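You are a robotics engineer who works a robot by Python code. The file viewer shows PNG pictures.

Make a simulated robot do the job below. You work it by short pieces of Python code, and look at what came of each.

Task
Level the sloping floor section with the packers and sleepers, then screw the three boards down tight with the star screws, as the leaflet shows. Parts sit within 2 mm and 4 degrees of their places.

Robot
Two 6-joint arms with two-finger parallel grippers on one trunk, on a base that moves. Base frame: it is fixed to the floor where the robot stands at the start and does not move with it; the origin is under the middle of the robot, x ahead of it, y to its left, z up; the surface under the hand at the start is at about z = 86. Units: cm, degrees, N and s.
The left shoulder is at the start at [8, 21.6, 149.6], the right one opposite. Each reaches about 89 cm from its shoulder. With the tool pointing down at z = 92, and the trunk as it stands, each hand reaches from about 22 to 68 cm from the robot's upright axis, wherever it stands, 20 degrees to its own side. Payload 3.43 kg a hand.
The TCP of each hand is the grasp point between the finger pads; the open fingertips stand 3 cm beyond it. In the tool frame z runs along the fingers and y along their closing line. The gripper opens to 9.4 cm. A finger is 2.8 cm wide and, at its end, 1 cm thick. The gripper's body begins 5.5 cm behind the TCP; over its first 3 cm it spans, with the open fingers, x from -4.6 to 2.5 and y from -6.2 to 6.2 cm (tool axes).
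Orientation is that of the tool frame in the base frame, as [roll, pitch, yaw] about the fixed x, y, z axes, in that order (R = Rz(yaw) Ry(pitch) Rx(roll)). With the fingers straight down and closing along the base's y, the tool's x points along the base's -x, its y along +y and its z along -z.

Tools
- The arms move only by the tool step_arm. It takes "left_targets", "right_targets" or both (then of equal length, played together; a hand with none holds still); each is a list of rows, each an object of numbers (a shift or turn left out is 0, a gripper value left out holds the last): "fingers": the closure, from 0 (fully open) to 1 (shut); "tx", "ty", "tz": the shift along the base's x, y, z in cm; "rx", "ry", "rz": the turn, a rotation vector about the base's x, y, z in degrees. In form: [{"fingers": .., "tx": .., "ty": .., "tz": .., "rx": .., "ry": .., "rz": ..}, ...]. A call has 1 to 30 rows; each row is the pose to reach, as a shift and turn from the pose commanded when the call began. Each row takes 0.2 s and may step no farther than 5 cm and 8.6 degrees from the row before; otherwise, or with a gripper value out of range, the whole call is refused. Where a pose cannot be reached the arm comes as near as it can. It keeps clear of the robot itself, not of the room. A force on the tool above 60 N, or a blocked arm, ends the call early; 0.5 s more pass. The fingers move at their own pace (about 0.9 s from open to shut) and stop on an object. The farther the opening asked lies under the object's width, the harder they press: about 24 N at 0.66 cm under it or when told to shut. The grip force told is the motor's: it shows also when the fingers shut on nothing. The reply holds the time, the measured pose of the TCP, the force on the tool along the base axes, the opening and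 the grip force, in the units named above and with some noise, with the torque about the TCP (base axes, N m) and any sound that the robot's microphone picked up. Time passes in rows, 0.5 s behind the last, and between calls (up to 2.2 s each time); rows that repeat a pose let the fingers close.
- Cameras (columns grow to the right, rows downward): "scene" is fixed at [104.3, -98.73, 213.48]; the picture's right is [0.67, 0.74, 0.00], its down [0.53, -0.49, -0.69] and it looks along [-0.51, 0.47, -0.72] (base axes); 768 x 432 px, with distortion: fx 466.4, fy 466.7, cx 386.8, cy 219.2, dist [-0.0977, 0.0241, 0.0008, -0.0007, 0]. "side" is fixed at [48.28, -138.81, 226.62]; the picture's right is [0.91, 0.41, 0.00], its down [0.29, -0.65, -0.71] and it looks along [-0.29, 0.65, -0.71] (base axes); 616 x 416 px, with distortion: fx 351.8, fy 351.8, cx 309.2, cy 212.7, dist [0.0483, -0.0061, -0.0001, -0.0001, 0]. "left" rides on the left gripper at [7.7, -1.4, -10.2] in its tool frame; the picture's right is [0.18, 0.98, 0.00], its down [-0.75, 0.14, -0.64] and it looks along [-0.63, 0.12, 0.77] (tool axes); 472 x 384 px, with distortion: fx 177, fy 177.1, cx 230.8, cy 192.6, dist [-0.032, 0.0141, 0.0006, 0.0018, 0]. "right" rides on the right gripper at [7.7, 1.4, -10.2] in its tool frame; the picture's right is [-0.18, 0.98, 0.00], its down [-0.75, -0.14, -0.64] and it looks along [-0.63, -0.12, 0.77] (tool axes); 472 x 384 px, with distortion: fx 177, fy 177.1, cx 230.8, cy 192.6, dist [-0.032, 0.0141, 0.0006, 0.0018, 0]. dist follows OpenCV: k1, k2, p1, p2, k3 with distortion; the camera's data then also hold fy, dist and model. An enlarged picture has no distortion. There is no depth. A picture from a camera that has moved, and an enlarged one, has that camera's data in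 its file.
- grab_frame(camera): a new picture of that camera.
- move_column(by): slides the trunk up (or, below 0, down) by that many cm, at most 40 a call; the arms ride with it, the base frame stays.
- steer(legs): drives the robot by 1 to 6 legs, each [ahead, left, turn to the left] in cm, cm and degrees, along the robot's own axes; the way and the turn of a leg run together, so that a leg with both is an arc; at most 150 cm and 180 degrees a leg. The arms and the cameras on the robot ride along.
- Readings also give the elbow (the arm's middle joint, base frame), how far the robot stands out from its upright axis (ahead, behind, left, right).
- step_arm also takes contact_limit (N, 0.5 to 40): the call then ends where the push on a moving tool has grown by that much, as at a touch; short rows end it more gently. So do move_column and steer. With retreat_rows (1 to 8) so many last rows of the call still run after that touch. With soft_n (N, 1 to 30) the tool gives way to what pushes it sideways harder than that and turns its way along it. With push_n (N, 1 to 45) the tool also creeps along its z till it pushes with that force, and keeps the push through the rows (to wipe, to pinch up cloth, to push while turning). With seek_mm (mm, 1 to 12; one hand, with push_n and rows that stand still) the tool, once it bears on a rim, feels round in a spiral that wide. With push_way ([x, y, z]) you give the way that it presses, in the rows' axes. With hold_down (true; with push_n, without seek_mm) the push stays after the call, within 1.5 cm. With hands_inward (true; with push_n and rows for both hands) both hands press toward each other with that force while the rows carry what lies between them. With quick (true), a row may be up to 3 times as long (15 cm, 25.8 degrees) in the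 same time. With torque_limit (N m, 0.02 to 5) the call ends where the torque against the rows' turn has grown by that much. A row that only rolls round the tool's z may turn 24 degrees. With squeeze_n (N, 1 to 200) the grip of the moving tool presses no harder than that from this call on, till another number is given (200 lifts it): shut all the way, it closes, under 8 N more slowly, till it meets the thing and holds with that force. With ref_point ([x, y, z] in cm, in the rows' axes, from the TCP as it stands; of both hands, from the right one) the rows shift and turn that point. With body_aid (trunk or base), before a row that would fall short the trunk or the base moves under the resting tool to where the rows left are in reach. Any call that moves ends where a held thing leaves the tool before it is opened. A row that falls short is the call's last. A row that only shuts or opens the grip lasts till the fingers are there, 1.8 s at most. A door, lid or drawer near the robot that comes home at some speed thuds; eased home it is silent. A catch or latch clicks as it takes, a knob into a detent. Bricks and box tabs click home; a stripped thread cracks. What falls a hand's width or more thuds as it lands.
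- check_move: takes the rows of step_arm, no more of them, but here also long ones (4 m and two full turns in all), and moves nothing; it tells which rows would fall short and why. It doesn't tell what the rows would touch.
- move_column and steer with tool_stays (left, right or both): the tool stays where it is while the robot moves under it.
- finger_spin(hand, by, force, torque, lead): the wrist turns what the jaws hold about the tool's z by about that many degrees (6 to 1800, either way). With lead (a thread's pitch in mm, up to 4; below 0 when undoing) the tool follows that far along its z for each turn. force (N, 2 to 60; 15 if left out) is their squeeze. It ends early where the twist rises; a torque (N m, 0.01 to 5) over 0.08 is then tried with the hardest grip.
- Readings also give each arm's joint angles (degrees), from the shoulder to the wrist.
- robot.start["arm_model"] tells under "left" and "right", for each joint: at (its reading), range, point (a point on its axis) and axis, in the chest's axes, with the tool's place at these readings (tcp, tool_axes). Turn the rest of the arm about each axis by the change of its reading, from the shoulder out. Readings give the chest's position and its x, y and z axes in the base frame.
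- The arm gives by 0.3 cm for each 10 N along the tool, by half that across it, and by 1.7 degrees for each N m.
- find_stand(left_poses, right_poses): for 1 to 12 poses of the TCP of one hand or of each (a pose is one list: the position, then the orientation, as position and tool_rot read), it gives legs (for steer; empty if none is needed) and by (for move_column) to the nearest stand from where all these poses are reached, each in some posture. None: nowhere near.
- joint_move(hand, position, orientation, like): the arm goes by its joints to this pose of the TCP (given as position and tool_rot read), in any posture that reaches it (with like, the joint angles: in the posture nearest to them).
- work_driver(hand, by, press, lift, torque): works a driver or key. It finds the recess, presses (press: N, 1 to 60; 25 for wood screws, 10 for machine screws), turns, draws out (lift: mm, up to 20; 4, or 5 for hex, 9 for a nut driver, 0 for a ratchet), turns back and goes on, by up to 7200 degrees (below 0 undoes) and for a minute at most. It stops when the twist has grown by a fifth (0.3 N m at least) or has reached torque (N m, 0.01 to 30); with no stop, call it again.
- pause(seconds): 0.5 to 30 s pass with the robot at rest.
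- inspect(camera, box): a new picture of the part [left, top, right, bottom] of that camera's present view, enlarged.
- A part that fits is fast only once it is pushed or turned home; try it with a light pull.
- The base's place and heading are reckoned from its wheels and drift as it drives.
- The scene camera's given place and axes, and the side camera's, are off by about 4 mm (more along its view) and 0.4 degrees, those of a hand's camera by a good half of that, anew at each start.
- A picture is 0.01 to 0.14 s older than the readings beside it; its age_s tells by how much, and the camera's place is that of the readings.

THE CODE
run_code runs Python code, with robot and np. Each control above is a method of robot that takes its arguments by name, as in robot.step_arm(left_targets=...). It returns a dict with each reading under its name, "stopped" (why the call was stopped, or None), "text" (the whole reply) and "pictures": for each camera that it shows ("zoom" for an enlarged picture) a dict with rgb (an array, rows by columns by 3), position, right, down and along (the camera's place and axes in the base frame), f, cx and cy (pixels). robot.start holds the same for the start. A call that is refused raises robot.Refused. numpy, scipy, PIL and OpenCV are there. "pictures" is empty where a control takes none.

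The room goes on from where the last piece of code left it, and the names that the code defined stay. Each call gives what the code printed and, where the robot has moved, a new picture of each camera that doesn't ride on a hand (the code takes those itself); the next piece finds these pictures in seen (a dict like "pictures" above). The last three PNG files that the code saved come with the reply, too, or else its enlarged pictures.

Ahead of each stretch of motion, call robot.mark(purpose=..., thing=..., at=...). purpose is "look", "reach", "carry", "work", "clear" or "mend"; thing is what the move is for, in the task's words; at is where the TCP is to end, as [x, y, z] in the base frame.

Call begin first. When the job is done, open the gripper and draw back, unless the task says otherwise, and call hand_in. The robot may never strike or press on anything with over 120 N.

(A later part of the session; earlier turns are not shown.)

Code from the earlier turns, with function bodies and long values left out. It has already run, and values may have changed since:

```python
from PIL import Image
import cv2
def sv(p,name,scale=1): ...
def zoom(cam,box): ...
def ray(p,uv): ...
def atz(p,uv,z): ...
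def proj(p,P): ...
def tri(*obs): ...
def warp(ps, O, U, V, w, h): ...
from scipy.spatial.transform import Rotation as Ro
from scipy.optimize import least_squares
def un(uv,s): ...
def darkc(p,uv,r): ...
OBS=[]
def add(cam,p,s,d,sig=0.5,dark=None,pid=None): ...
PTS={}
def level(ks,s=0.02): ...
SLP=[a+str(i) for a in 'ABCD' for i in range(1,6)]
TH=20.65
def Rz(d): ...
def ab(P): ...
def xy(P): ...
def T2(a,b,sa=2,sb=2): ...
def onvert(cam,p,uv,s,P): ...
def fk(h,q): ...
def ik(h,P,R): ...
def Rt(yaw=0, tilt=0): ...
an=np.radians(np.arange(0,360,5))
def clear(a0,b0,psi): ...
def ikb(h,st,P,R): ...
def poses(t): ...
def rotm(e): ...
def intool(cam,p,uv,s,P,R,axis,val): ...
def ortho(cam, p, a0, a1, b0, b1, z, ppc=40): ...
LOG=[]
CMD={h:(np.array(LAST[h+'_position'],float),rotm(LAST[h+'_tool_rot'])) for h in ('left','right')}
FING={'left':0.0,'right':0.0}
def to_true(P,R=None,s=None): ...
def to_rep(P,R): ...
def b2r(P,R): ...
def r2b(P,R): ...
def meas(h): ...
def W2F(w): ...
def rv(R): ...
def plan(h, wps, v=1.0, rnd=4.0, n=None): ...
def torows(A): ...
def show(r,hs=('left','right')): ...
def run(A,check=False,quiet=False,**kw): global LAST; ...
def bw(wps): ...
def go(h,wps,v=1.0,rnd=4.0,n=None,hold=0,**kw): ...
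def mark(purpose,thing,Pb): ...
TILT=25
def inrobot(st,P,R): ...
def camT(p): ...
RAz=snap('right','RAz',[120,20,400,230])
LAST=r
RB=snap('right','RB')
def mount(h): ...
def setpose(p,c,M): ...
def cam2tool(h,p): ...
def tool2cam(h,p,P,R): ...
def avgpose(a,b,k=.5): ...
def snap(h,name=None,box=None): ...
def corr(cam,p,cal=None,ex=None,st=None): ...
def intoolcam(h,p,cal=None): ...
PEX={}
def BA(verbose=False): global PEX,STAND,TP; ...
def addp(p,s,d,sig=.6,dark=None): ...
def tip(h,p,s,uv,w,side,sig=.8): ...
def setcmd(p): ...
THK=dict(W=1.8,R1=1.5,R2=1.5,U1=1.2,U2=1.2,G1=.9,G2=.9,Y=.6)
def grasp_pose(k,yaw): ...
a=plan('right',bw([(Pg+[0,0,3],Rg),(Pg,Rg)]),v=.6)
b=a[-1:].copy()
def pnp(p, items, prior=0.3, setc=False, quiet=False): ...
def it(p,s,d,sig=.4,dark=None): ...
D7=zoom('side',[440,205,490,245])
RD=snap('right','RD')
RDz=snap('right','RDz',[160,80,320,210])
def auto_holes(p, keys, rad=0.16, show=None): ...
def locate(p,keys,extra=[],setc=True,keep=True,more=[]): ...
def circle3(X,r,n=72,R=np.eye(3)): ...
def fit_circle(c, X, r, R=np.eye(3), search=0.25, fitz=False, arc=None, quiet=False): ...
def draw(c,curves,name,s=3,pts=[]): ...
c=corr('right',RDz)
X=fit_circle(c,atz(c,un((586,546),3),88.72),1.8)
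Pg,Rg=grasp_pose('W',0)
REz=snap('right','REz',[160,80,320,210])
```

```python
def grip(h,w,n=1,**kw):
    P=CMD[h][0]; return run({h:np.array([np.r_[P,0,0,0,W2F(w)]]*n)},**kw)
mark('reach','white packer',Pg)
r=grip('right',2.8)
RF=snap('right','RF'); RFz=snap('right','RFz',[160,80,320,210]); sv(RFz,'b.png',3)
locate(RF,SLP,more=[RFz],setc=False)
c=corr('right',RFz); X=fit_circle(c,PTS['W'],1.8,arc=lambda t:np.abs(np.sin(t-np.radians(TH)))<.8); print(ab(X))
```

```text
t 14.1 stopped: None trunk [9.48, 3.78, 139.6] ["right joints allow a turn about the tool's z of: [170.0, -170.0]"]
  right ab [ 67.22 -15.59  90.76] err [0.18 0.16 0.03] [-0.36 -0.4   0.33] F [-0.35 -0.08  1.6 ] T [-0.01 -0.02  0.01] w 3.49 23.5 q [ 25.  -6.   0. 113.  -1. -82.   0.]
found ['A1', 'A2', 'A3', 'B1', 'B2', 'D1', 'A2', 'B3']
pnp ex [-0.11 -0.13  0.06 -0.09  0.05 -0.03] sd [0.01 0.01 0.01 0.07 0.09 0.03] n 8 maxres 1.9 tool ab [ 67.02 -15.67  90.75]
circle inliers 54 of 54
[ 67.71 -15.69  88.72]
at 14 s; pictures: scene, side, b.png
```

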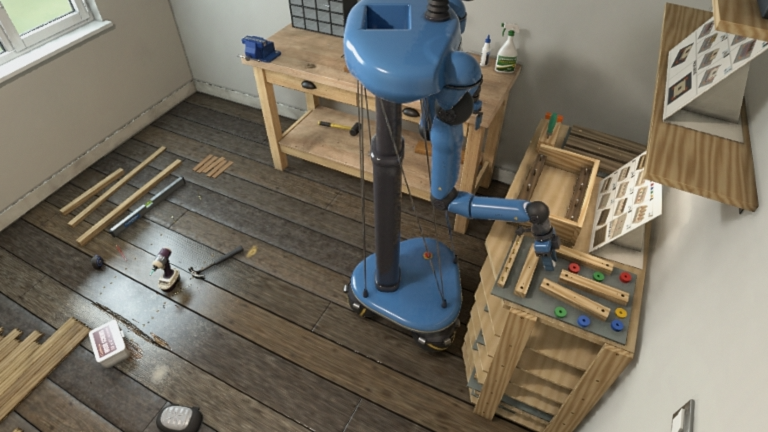

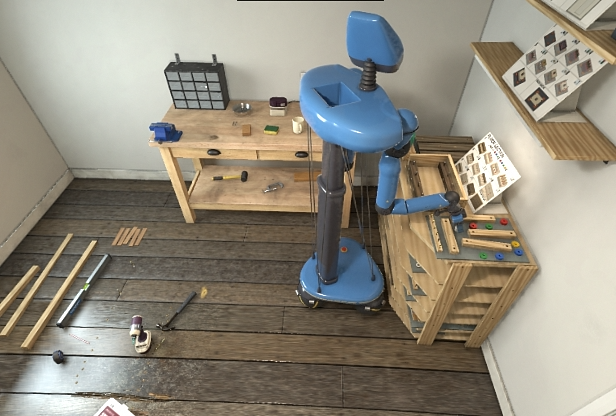

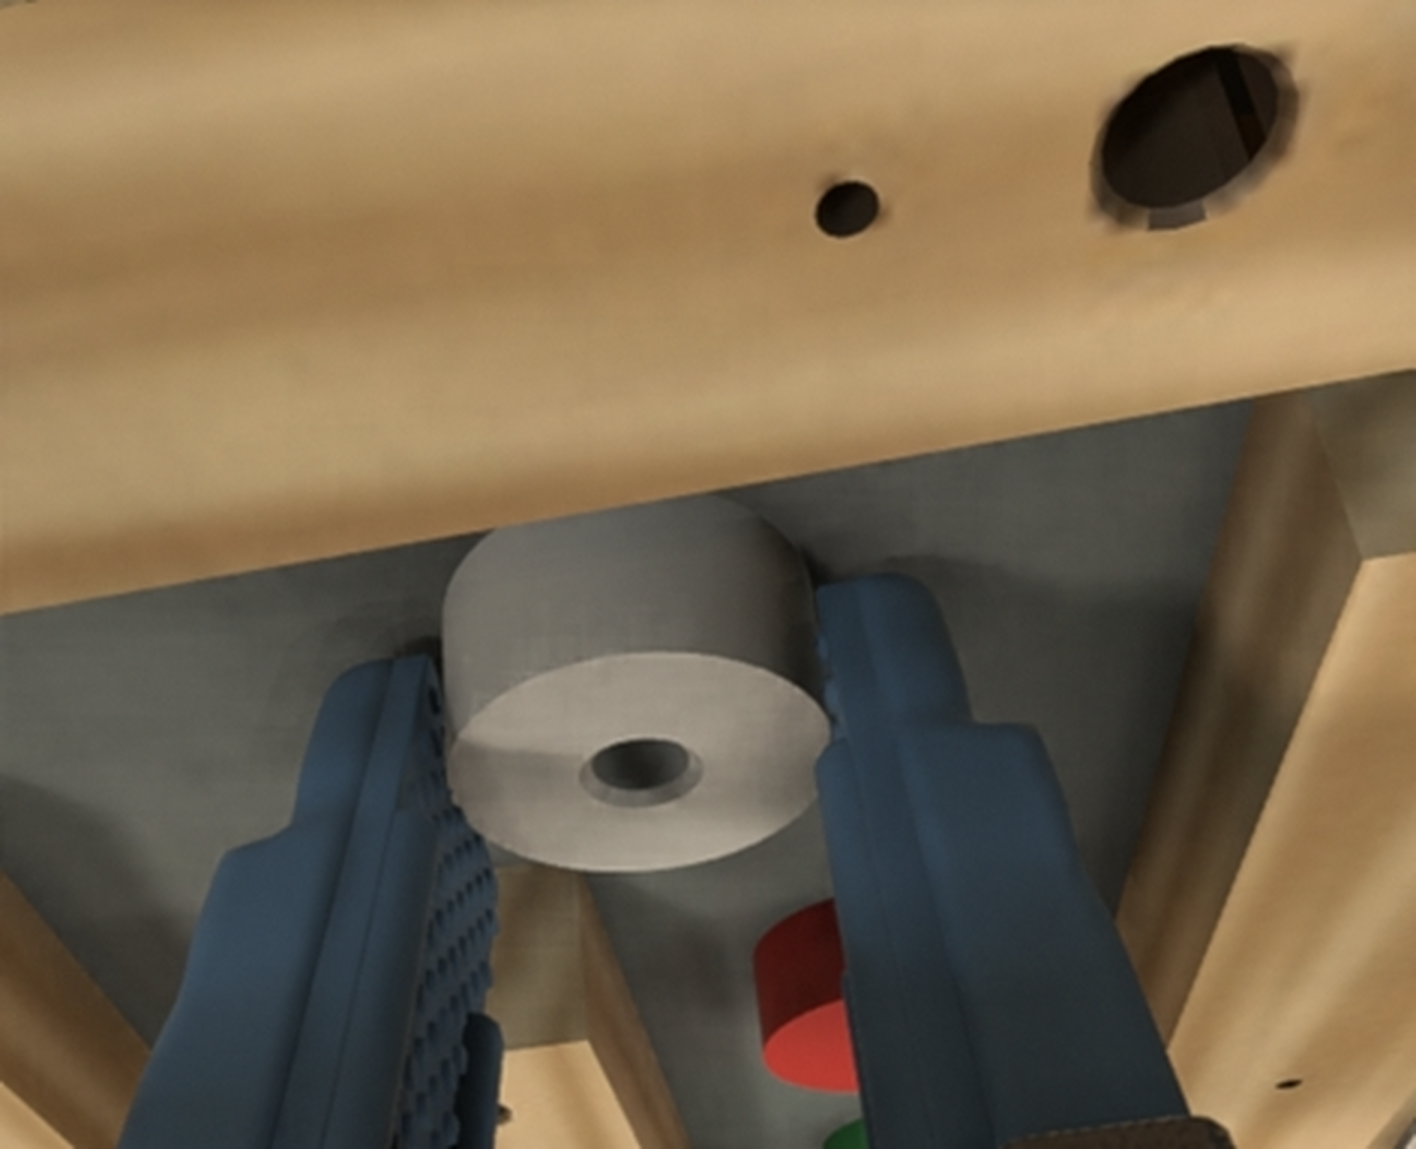

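```python
Pt,Rt_=r2b(*CMD['right']); setcmd(RF); Pt,Rt_=r2b(*CMD['right'])
HELD=(ab(X)-Pt)@Rt_   # top centre of the packer in the tool frame
print(HELD)
Rp=Rt(0,TILT)
def over(pin,thk,gap): 
    return np.array([*pin[:2],94.3+gap+thk])-Rp@HELD
Pa=over(ab(PTS['K4']),1.8,2.2); print(Pa)
mark('carry','white packer',over(ab(PTS['K4']),1.8,-3.6))
wps=[(Pt+[0,0,5.5],Rp),([68,-10,101.2],Rp),(Pa+[0,-3,.6],Rp),(Pa,Rp)]
go('right',wps,check=True); r=go('right',wps,v=.85)
RG=snap('right','RG'); RGz=snap('right','RGz',[160,80,320,210]); sv(RG,'a.png',3); sv(RGz,'b.png',3)
```

```text
cmd shift [-0.05  0.07  0.02] [-0.27 -0.42  0.28]
[ 0.25 -0.01  2.13]
[ 69.24   4.53 100.33]
8 rows every row is in reach
t 16.4 stopped: None trunk [9.5, 3.79, 139.6] ["right joints allow a turn about the tool's z of: [140.0, -190.0]"]
  right ab [ 69.35   4.33 100.17] err [ 0.1  -0.19 -0.16] [0.18 0.3  0.28] F [-0.5   0.08  0.3 ] T [ 0.02 -0.01 -0.02] w 3.49 23.4 q [  -6.   12.    0.  111.  -12. -101.   26.]
at 16 s; pictures: scene, side, a.png, b.png
```

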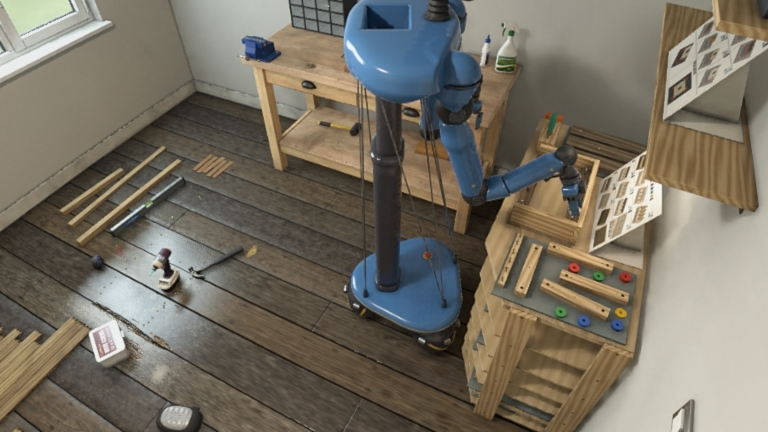

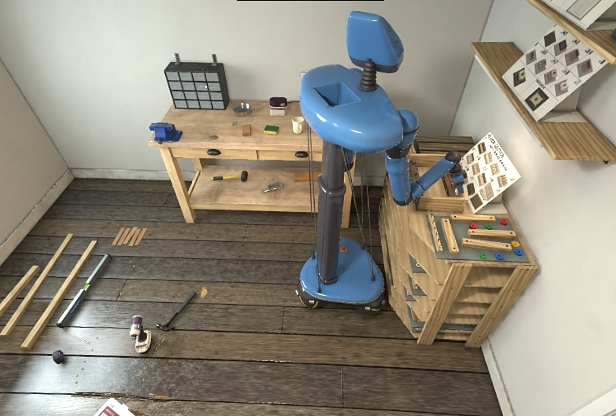

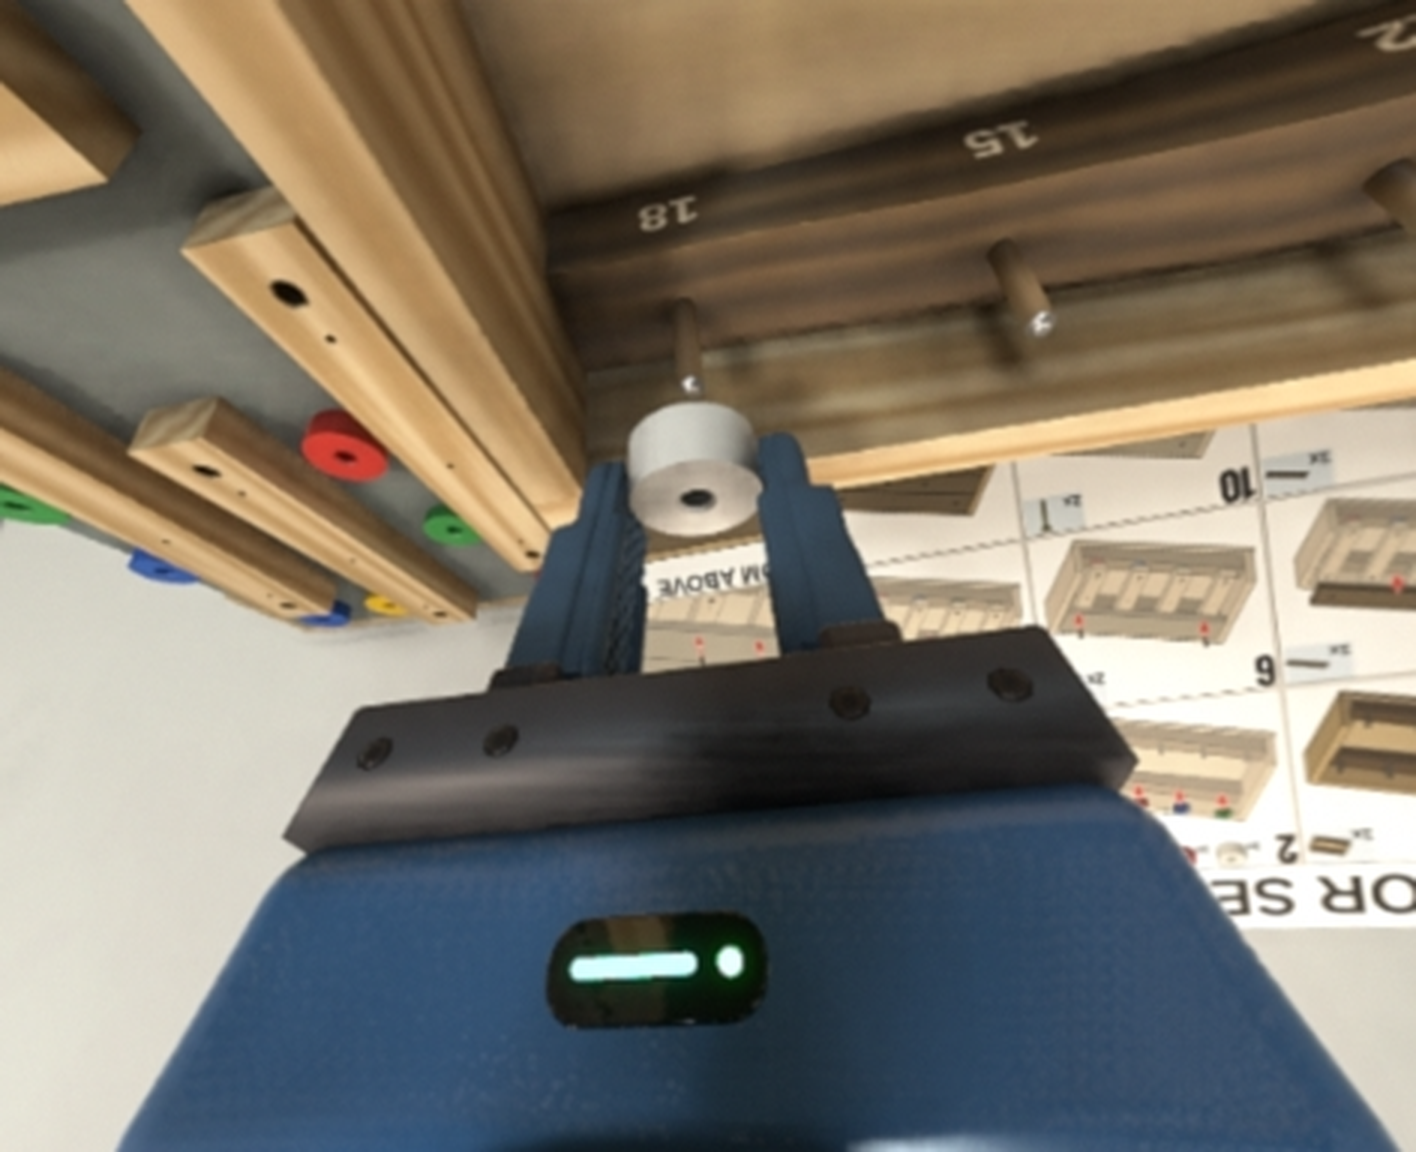

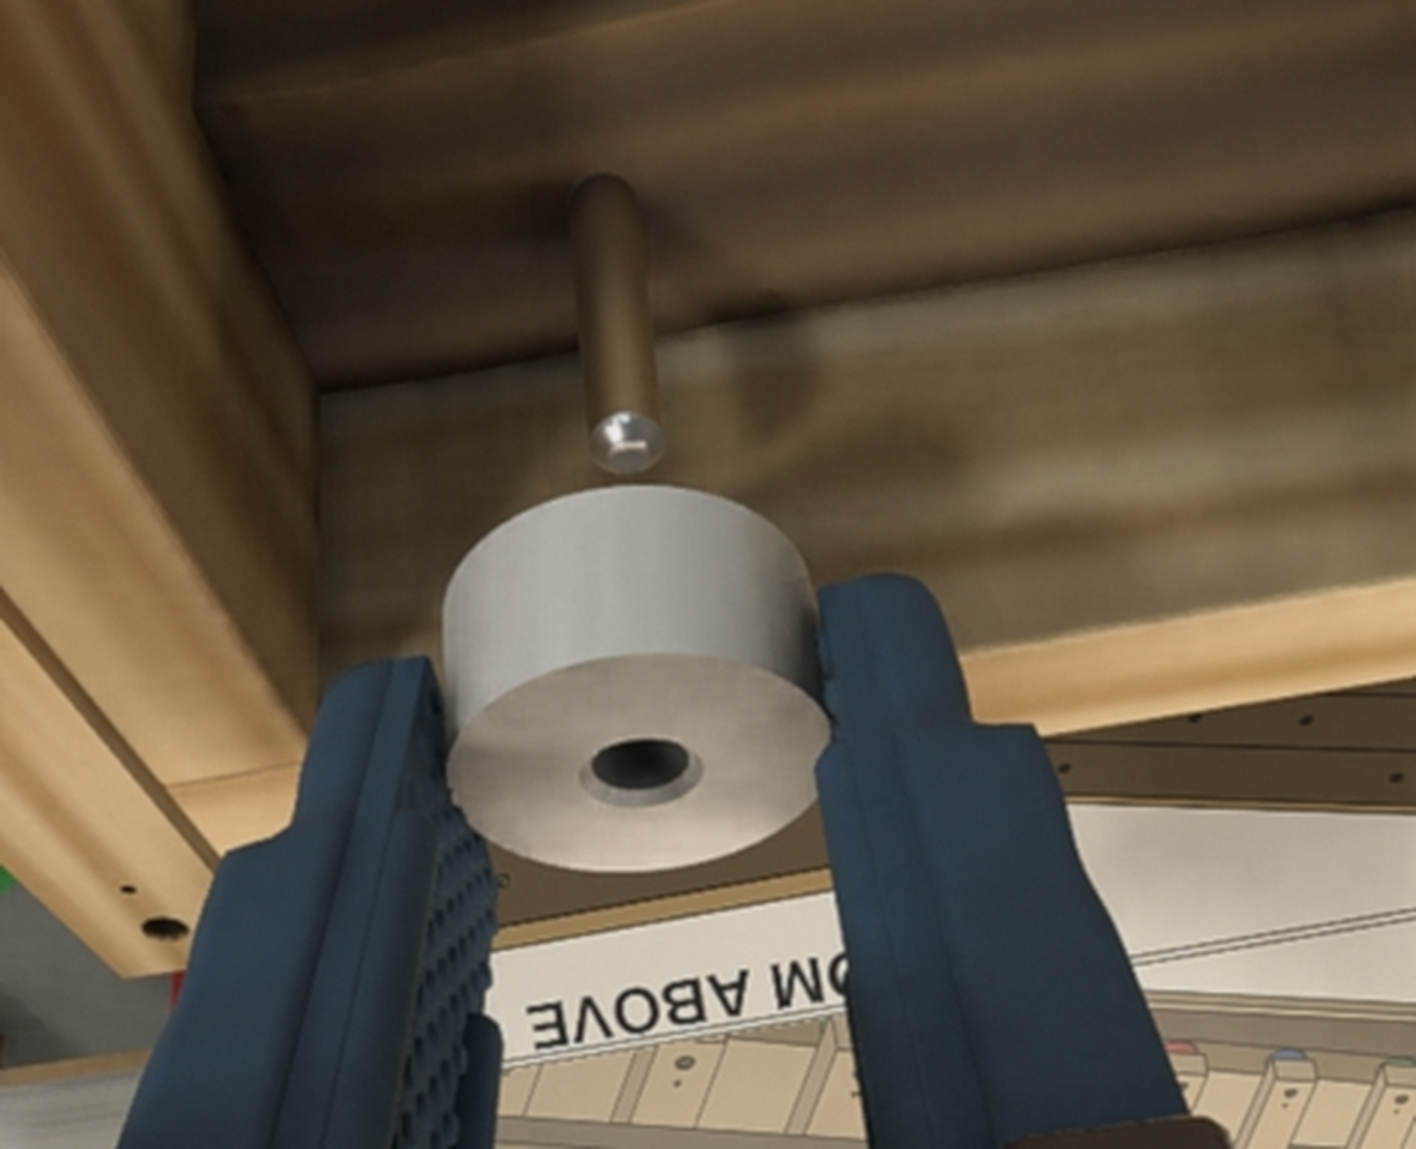

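```python
RGz2=snap('right','RGz2',[300,60,400,140]); sv(RGz2,'a.png',2)
addp(RGz,3,dict(K4=(629,452)),.7); addp(RG,3,dict(K3=(1044,326)),.5)
locate(RG,SLP,extra=it(RGz,3,dict(K4=(629,452)),.7)+it(RG,3,dict(K3=(1044,326)),.6),more=[RGz],setc=False)
BA(['K4','K3','B3','A3'])
def toolpose(p):
    P,R=cam2tool(p['cam'],p); ex=PEX.get(p['pid'],np.zeros(6)); return r2b(P+ex[:3],Ro.from_rotvec(np.radians(ex[3:])).as_matrix()@R)
def held_disc(pz):
    Pt,R=toolpose(pz); c=corr('right',pz)
    X=fit_circle(c,xy(Pt+R@HELD),1.8,arc=lambda t:np.abs(np.sin(t-np.radians(TH)))<.85,fitz=False); return ab(X),(ab(X)-Pt)@R
Xd,H2=held_disc(RGz); print('disc',Xd,H2,'pin',ab(PTS['K4']),ab(atz(corr('right',RGz),un((629,452),3),PTS['K4'][2])))
```

```text
found ['B1', 'B2', 'B5', 'C1', 'C5', 'D5', 'B4', 'B5']
pnp ex [ 0.03 -0.04 -0.05 -0.25 -0.12 -0.09] sd [0.03 0.03 0.04 0.13 0.09 0.06] n 10 maxres 2.4 tool ab [ 69.34   4.33 100.14]
scene [-0.18 -0.04 -0.09 -0.02 -0.03  0.28] +- [0.2  0.18 0.28 0.06 0.07 0.08]
side [ 0.09  0.28 -0.16  0.27 -0.01  0.49] +- [0.21 0.21 0.31 0.06 0.06 0.08]
left [-0.06  0.09 -0.1   0.08  0.01  0.06] +- [0.03 0.06 0.12 0.14 0.12 0.09]
right [-0.1  -0.04  0.13  0.08 -0.2  -0.04] +- [0.03 0.06 0.12 0.07 0.11 0.06]
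stand 1 [ 0.43 -0.81 -0.88] [0.1  0.1  0.11]
TP [ 2.42  3.92  2.15 -6.3   1.34  3.    0.06]
cost 102 326 {'R14.1': array([-0.09, -0.08,  0.03, -0.03,  0.04,  0.01]), 'R16.4': array([ 0.05, -0.03, -0.04, -0.06, -0.05, -0.  ]), 'R6.2': array([-0.05,  0.07, -0.07, -0.02,  0.08,  0.08]), 'R7.9': array([ 0.08,  0.03,  0.15,  0.01, -0.11, -0.02])}
A3 [ 61.66 -21.2   89.33] [0.11 0.08 0.1 ]
B3 [76.68 -8.14 89.34] [0.12 0.09 0.11]
K4 [69.95  4.54 94.23] [0.11 0.09 0.11]
K3 [69.93 14.49 94.22] [0.12 0.1  0.11]
circle inliers 41 of 58
disc [70.04  4.32 98.12] [ 0.24 -0.03  2.13] pin [69.95  4.54 94.23] [69.98  4.53 94.23]
at 16 s; pictures: a.png
```

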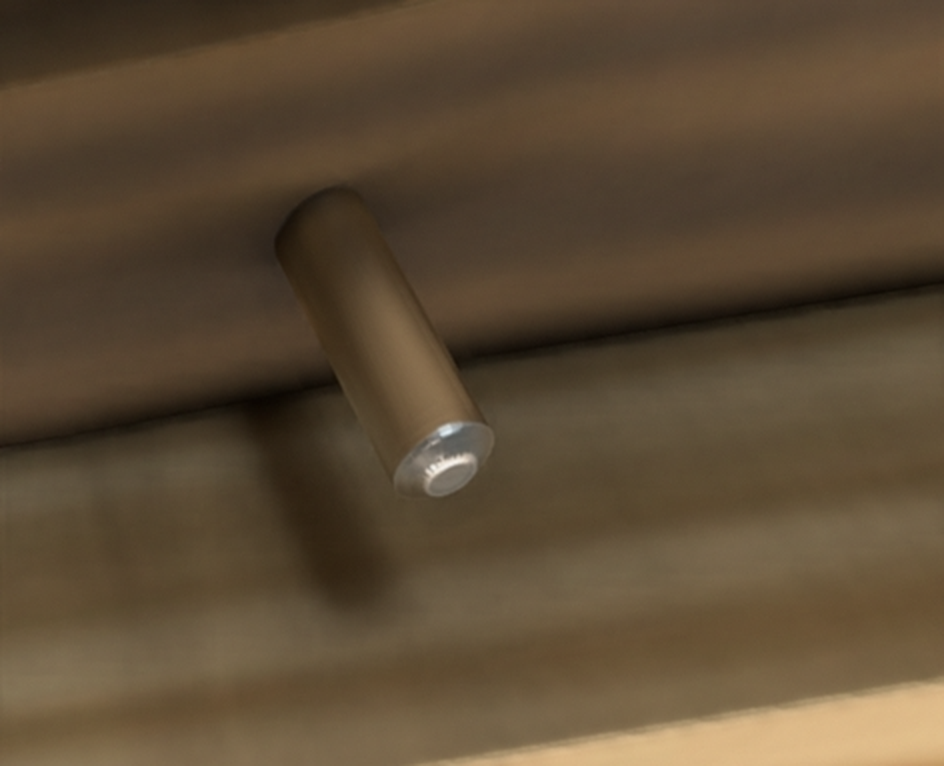

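```python
addp(RGz2,2,dict(K3=(451,477)),.7)
setcmd(RG); Pt,Rt_=r2b(*CMD['right'])
pin=np.array([69.99,4.53]); d=pin-Xd[:2]
P1=Pt+[d[0],d[1],-1.2]; P2=P1.copy(); P2[2]=Pt[2]-(Xd[2]-1.8-90.40)
mark('carry','white packer',P2)
r=go('right',[(P1,Rp),(P2,Rp)],v=.3,rnd=.5,contact_limit=7)
RH=snap('right','RH'); RHz=snap('right','RHz',[160,80,320,210]); sv(RHz,'b.png',3); print(P2)
```

```text
cmd shift [ 0.18 -0.13 -0.18] [0.02 0.27 0.21]
t 19.2 stopped: None trunk [9.54, 3.8, 139.6] ["right joints allow a turn about the tool's z of: [140.0, -200.0]"]
  right ab [69.22  4.55 94.26] err [-0.1   0.    0.02] [ 0.18 -0.2  -0.25] F [ 3.47 -1.84  0.5 ] T [-0.04 -0.13 -0.01] w 3.49 23.3 q [ -6.   8.   0. 104. -13. -90.  29.]
[69.31  4.55 94.24]
at 19 s; pictures: scene, side, b.png
```

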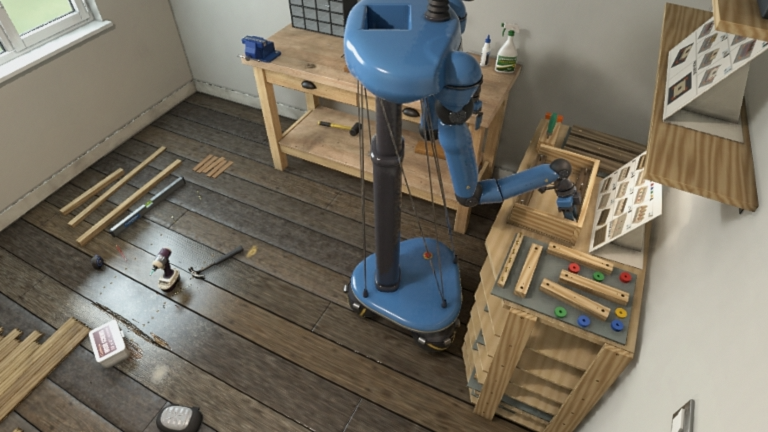

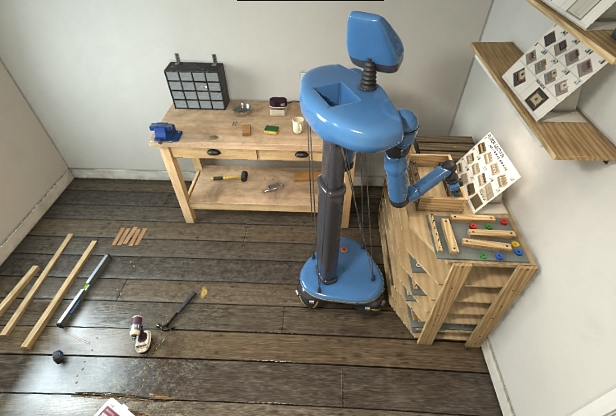

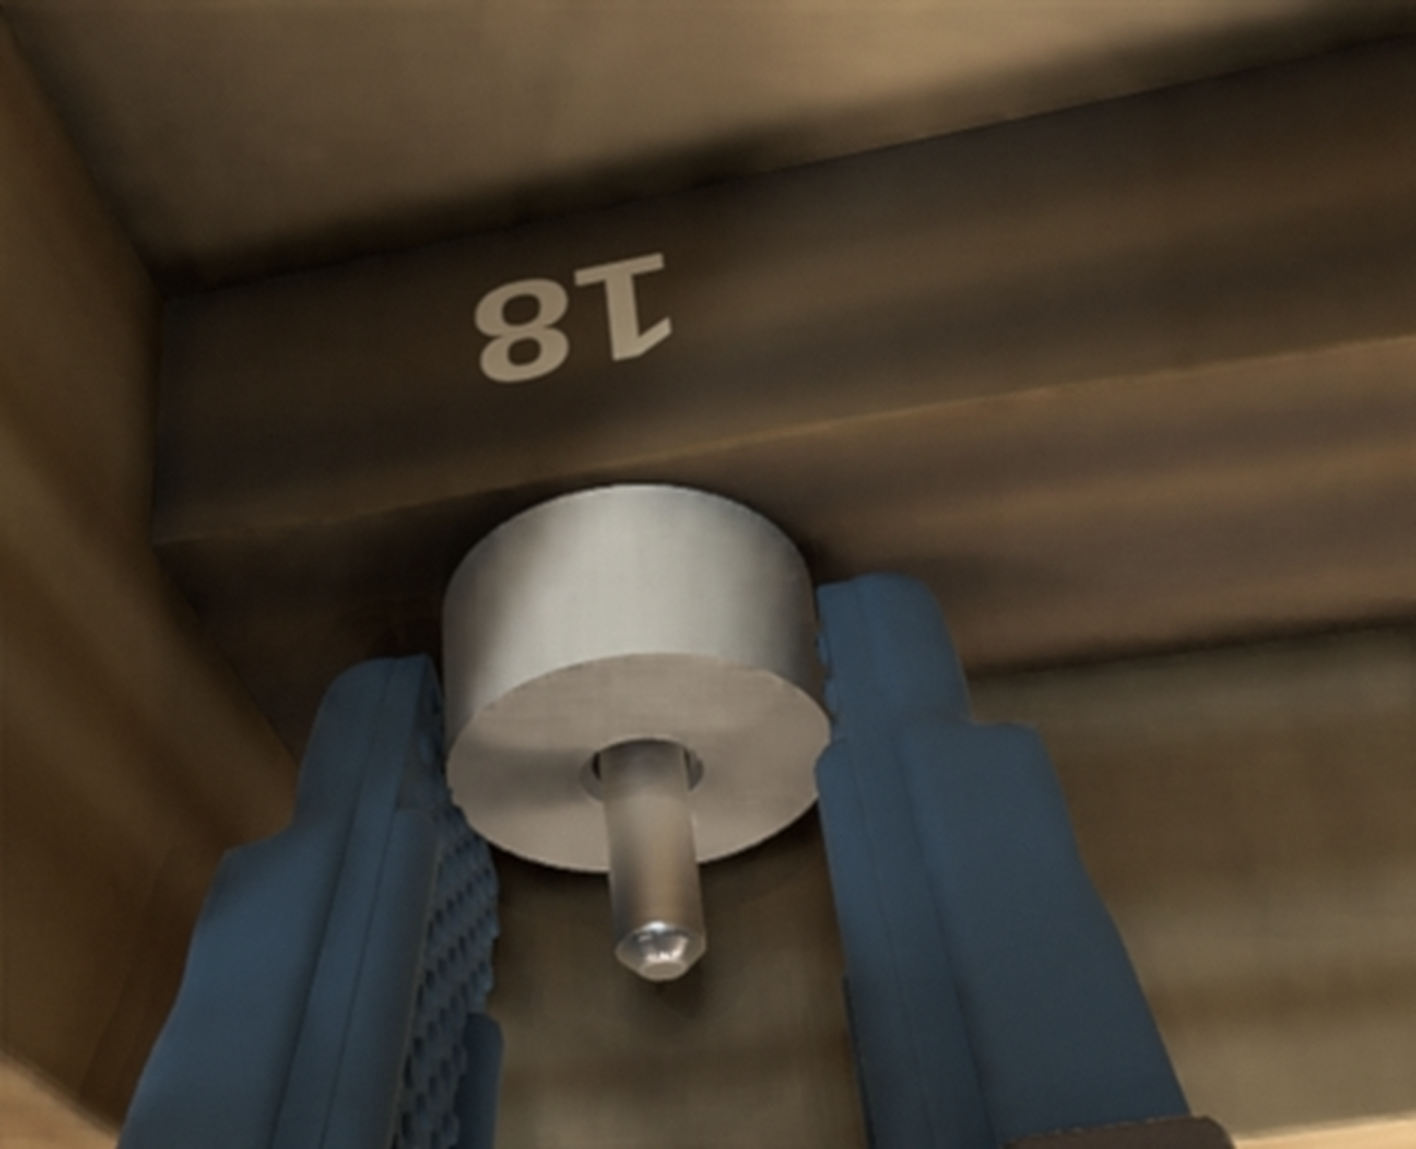

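```python
def onvert2(c,uv,P):
    o,d=ray(c,uv); t=((P[:2]-o[:2])@d[:2])/(d[:2]@d[:2]); return o+d*t
Pt,R_=toolpose(RHz); top=Pt+R_@HELD; print('disc top',top,'pin top',ab(onvert2(corr('right',RHz),un((662,968),3),xy(top))))
def matz(): return np.mean([PTS[k][2]-THK[k] for k in ('R1','R2','G1','G2','U1','U2','Y')])
MATZ=matz(); print(MATZ,[round(PTS[k][2]-THK[k],2) for k in THK],PTS['A3'][2]-2.5)
OBS[:]=[o for o in OBS if o[2]!='W']
def leave_and_go(pin_pose,k,yaw,w=5.2,check=False):
    Pg,Rg=grasp_pose(k,yaw); P=pin_pose; Rp=Rt(0,TILT)
    t=(P[1]+5)/(P[1]-Pg[1]); 
    mid=np.array([P[0]+(Pg[0]-P[0])*t,-6.0,100.6])
    return [([P[0]-.3,P[1],100.6],Rp),(mid,Rt(yaw*.55,TILT),w),(Pg+[0,0,7.5],Rt(yaw*.95,TILT)),(Pg+[0,0,3.2],Rg)],Pg
Pt,_=r2b(*CMD['right'])
mark('clear','white packer',Pt+[0,0,6]); r=grip('right',4.4)
wps,Pg=leave_and_go(Pt,'R1',90)
mark('reach','red packer',Pg)
r=go('right',wps,check=True)
if 'short' not in r['text']:
    r=go('right',wps,v=.9,rnd=3)
    RI=snap('right','RI'); RIz=snap('right','RIz',[160,80,320,210]); sv(RI,'a.png',3); sv(zoom('side',[425,175,485,215]),'b.png',2)
```

```text
disc top [69.9   4.54 92.26] pin top [69.91  4.55 94.26]
86.75595076410536 [np.float64(86.92), np.float64(86.76), np.float64(86.76), np.float64(86.75), np.float64(86.75), np.float64(86.77), np.float64(86.77), np.float64(86.75)] 86.83184203275383
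t 19.9 stopped: None trunk [9.49, 3.81, 139.6] ["right joints allow a turn about the tool's z of: [140.0, -200.0]"]
  right ab [69.13  4.65 94.41] err [-0.19  0.1   0.17] [ 0.09 -0.2  -0.29] F [ 0.77 -0.5  -0.7 ] T [ 0.    0.   -0.02] w 4.42 0.1 q [ -6.   8.   0. 104. -13. -90.  29.]
15 rows every row is in reach
t 23.5 stopped: None trunk [9.5, 3.8, 139.6] ["right joints allow a turn about the tool's z of: [260.0, -80.0]"]
  right ab [ 75.76 -14.01  93.68] err [-0.07  0.06  0.06] [ 0.4   0.09 -0.19] F [ 0.12 -0.26  0.7 ] T [0.01 0.02 0.02] w 5.1 0.1 q [  33.   23.    0.   82.   26. -107.  -90.]
at 24 s; pictures: scene, side, a.png, b.png
```

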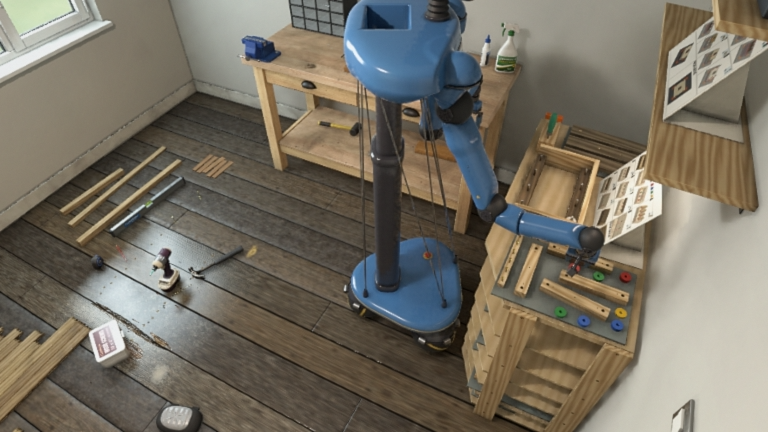

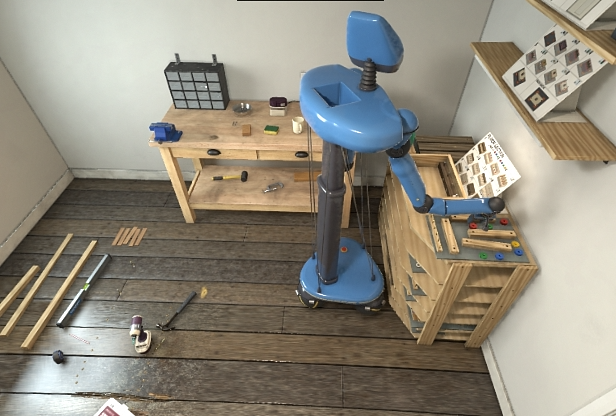

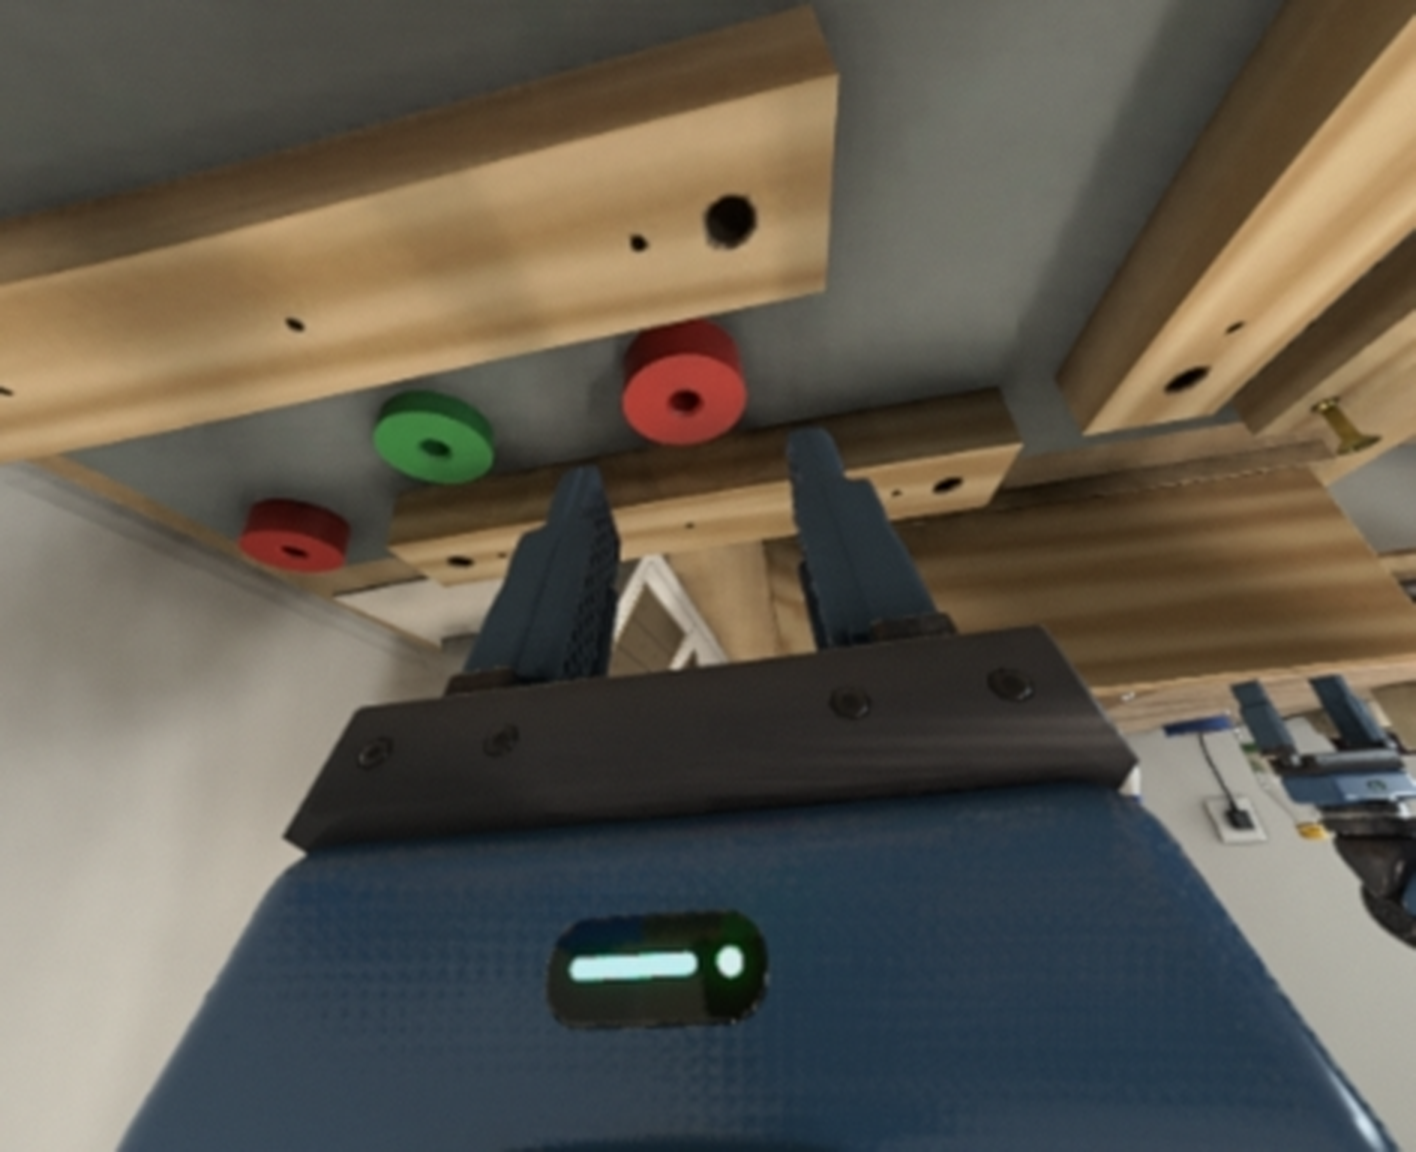

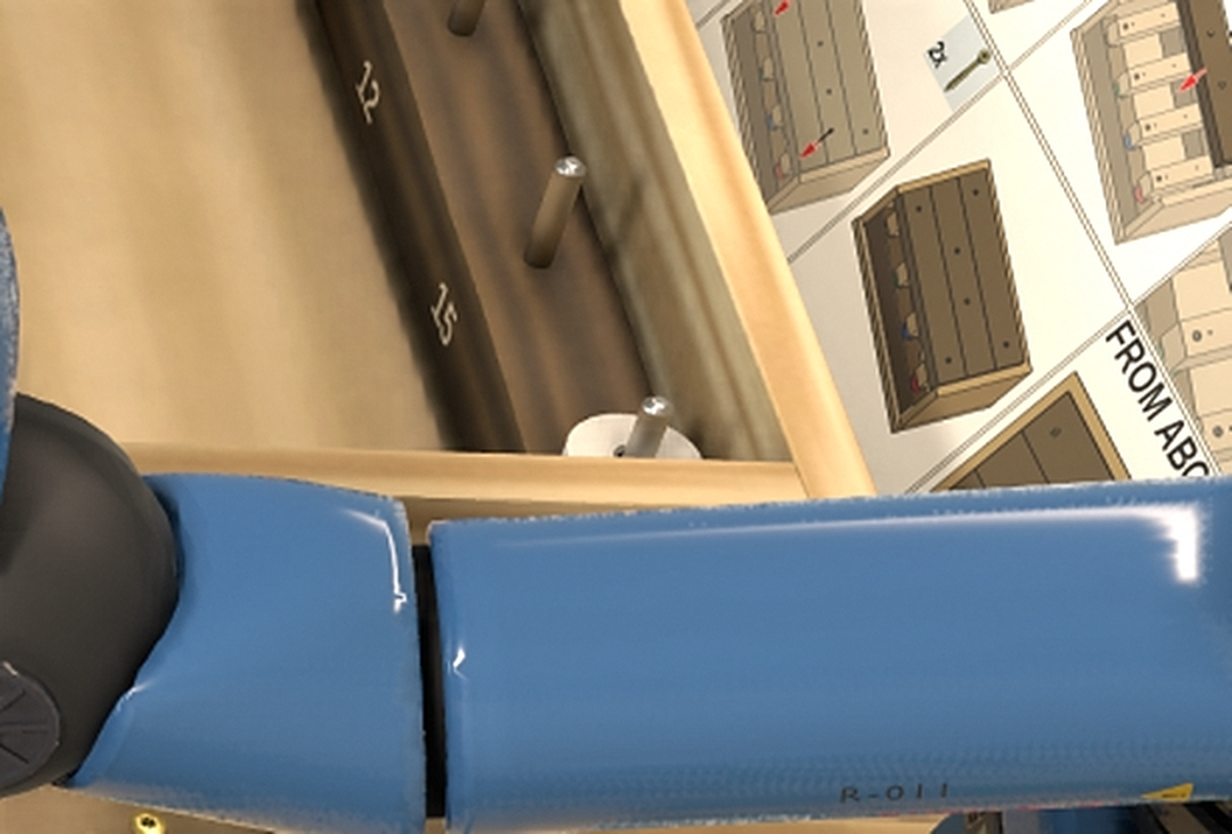

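```python
_plan=plan
def plan(h,wps,v=1.0,rnd=4.0,n=None):
    # the opening changes in one step, halfway along its leg
    a=_plan(h,wps,v,rnd,n); lv=np.array([FING[h]]+[w[2] for w in wps if w[2] is not None])
    a[:,6]=lv[np.abs(a[:,6:7]-lv[None]).argmin(1)]; return a
def torows(A,f0=None):
    out=[]
    for a in A:
        d=dict(tx=float(a[0]),ty=float(a[1]),tz=float(a[2]),rx=float(a[3]),ry=float(a[4]),rz=float(a[5]))
        if f0 is None or abs(a[6]-f0)>1e-6: d['fingers']=float(np.clip(a[6],0,1)); f0=a[6]
        out.append(d)
    return out
def run(A,check=False,quiet=False,**kw):
    global LAST
    A=dict(A); N=max(len(a) for a in A.values()); args={}
    for h in A:
        a=np.vstack([A[h]]+[A[h][-1:]]*(N-len(A[h]))); A[h]=a.copy(); a[:,:3]-=CMD[h][0]; args[h+'_targets']=torows(a,FING[h])
    if check:
        r=robot.check_move(**args)
        if 'short' in r['text']: print(N,'rows',r['text'])
        return 'short' not in r['text']
    r=robot.step_arm(**args,**kw); LAST=r; LOG.append(r)
    for h in A:
        e=A[h][-1]; CMD[h]=(e[:3].copy(),Ro.from_rotvec(np.radians(e[3:6])).as_matrix()@CMD[h][1]); FING[h]=e[6]
        if r['stopped'] or 'push_n' in kw or 'soft_n' in kw: CMD[h]=meas(h)
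    if not quiet: show(r,list(A))
    return r
def show(r,hs=('left','right')):
    print('t',r.get('clock'),'stopped:',r['stopped'],'trunk',r.get('chest position')[2],[l for l in r['text'].split('\n') if not any(l.startswith(s) for s in ('left_','right_','clock','trunk travel','robot x','stands out','chest','left joints','right joints'))])
    for h in hs:
        P,R=r2b(*meas(h)); Pc,Rc=r2b(*CMD[h])
        print(' ',h,'ab',P,'err',P-Pc,rv(R@Rc.T),'F',np.array(r.get(h+'_mean force',r[h+'_ft_force']))@Rz(TH),'T',np.array(r[h+'_ft_torque'])@Rz(TH),'w',r[h+'_grip_width'],r[h+'_grip_force'],'q',np.round(r[h+'_joint angles']))
def cgo(h,wps,**kw):
    k2={k:v for k,v in kw.items() if k in('v','rnd','n')}
    assert go(h,wps,check=True,**k2),'out of reach'
    return go(h,wps,**kw)
def blendcmd(p,k=.6):
    h=p['cam']; P,R=cam2tool(h,p); ex=PEX.get(p['pid'],np.zeros(6))
    new=(P+ex[:3],Ro.from_rotvec(np.radians(ex[3:])).as_matrix()@R)
    print('seen-cmd',ab(new[0]-CMD[h][0]),rv(new[1]@CMD[h][1].T)); CMD[h]=avgpose(CMD[h],new,k)
ZB=[160,80,320,210]
def pick_packer(k,yaw,name,dy=0,do_ba=False):
    global HELD
    p=snap('right'); pz=snap('right',box=ZB)
    locate(p,SLP,more=[pz],setc=False)
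    if do_ba: BA()
    c=corr('right',pz); X=fit_circle(c,PTS[k],1.8); print(k,'map',ab(PTS[k]),'seen',ab(X))
    assert np.linalg.norm(X-PTS[k])<.25
    blendcmd(p)
    Pg,Rg=grasp_pose(k,yaw); Pg=Pg+[0,dy,0]; mark('reach',name,Pg)
    r=go('right',[(Pg,Rg)],v=.3,contact_limit=4)
    if r['stopped']: return False
    r=grip('right',2.8)
    p=snap('right'); pz=snap('right',box=ZB); sv(pz,'b.png',2)
    locate(p,SLP,more=[pz],setc=False,keep=False); Pt,R=toolpose(pz)
    X=fit_circle(corr('right',pz),PTS[k],1.8,search=.3,arc=lambda t:np.abs(np.sin(t-np.radians(TH+yaw)))<.8)
    HELD=(ab(X)-Pt)@R; print('HELD',HELD,'offset',ab(X)-Pt)
    OBS[:]=[o for o in OBS if o[2]!=k or o[0]!='right' or True]
    return 3.3<r['right_grip_width']<3.7
print(pick_packer('R1',90,'red packer',do_ba=True))
```

```text
found ['A1', 'A2', 'B1', 'B2', 'B3', 'B5', 'C1', 'C2', 'C3', 'B2', 'B3', 'B4']
pnp ex [ 0.04 -0.05  0.06 -0.13  0.06  0.1 ] sd [0.01 0.01 0.01 0.08 0.06 0.05] n 12 maxres 1.3 tool ab [ 75.74 -14.02  93.8 ]
scene [-0.25 -0.02 -0.07 -0.01 -0.    0.25] +- [0.2  0.17 0.28 0.05 0.07 0.07]
side [ 0.07  0.37 -0.14  0.3  -0.01  0.47] +- [0.21 0.21 0.31 0.05 0.06 0.08]
left [-0.06  0.1  -0.14  0.09  0.    0.06] +- [0.03 0.06 0.08 0.14 0.12 0.09]
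right [-0.11 -0.03  0.09  0.11 -0.17 -0.03] +- [0.03 0.06 0.07 0.06 0.1  0.06]
stand 1 [ 0.43 -0.79 -0.86] [0.1  0.09 0.11]
TP [ 2.44  3.92  2.15 -6.33  1.34  3.    0.07]
cost 120 352 {'R16.4': array([ 0.05, -0.02, -0.07, -0.11, -0.11,  0.03]), 'R23.5': array([ 0.  , -0.02,  0.05, -0.07,  0.05,  0.05]), 'R6.2': array([-0.04,  0.07, -0.07, -0.01,  0.08,  0.05]), 'R7.9': array([ 0.08,  0.03,  0.15,  0.02, -0.11, -0.05])}
outlier ('right', 'R16.4', 'K3', array([-0.08,  1.53]), 0.5)
circle inliers 86 of 90
R1 map [ 75.82 -13.33  88.27] seen [ 75.81 -13.27  88.27]
seen-cmd [-0.11  0.08  0.17] [ 0.19  0.25 -0.14]
t 25.4 stopped: None trunk 139.6 []
  right ab [ 75.76 -13.99  90.36] err [-0.06  0.04 -0.06] [-0.1  -0.09 -0.45] F [ 1.04 -0.07 -0.7 ] T [-0.01 -0.02  0.02] w 5.1 0.0 q [  33.   23.    0.   77.   25. -101.  -93.]
t 26.5 stopped: None trunk 139.6 []
  right ab [ 75.8  -13.99  90.37] err [-0.03  0.04 -0.05] [-0.1  -0.09 -0.45] F [ 0.34 -0.11 -0.1 ] T [ 0.01 -0.03 -0.02] w 3.36 21.2 q [  33.   23.    0.   77.   25. -102.  -93.]
found ['A1', 'A2', 'B1', 'B5', 'C1', 'C2', 'C3', 'B2', 'B3', 'C1', 'C2']
pnp ex [-0.03  0.01  0.01 -0.07  0.14  0.13] sd [0.   0.01 0.01 0.06 0.05 0.03] n 11 maxres 2.5 tool ab [ 75.75 -14.03  90.39]
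circle inliers 46 of 52
HELD [ 0.15 -0.04  2.27] offset [ 0.04  0.82 -2.12]
True
at 26 s; pictures: scene, side, b.png
```

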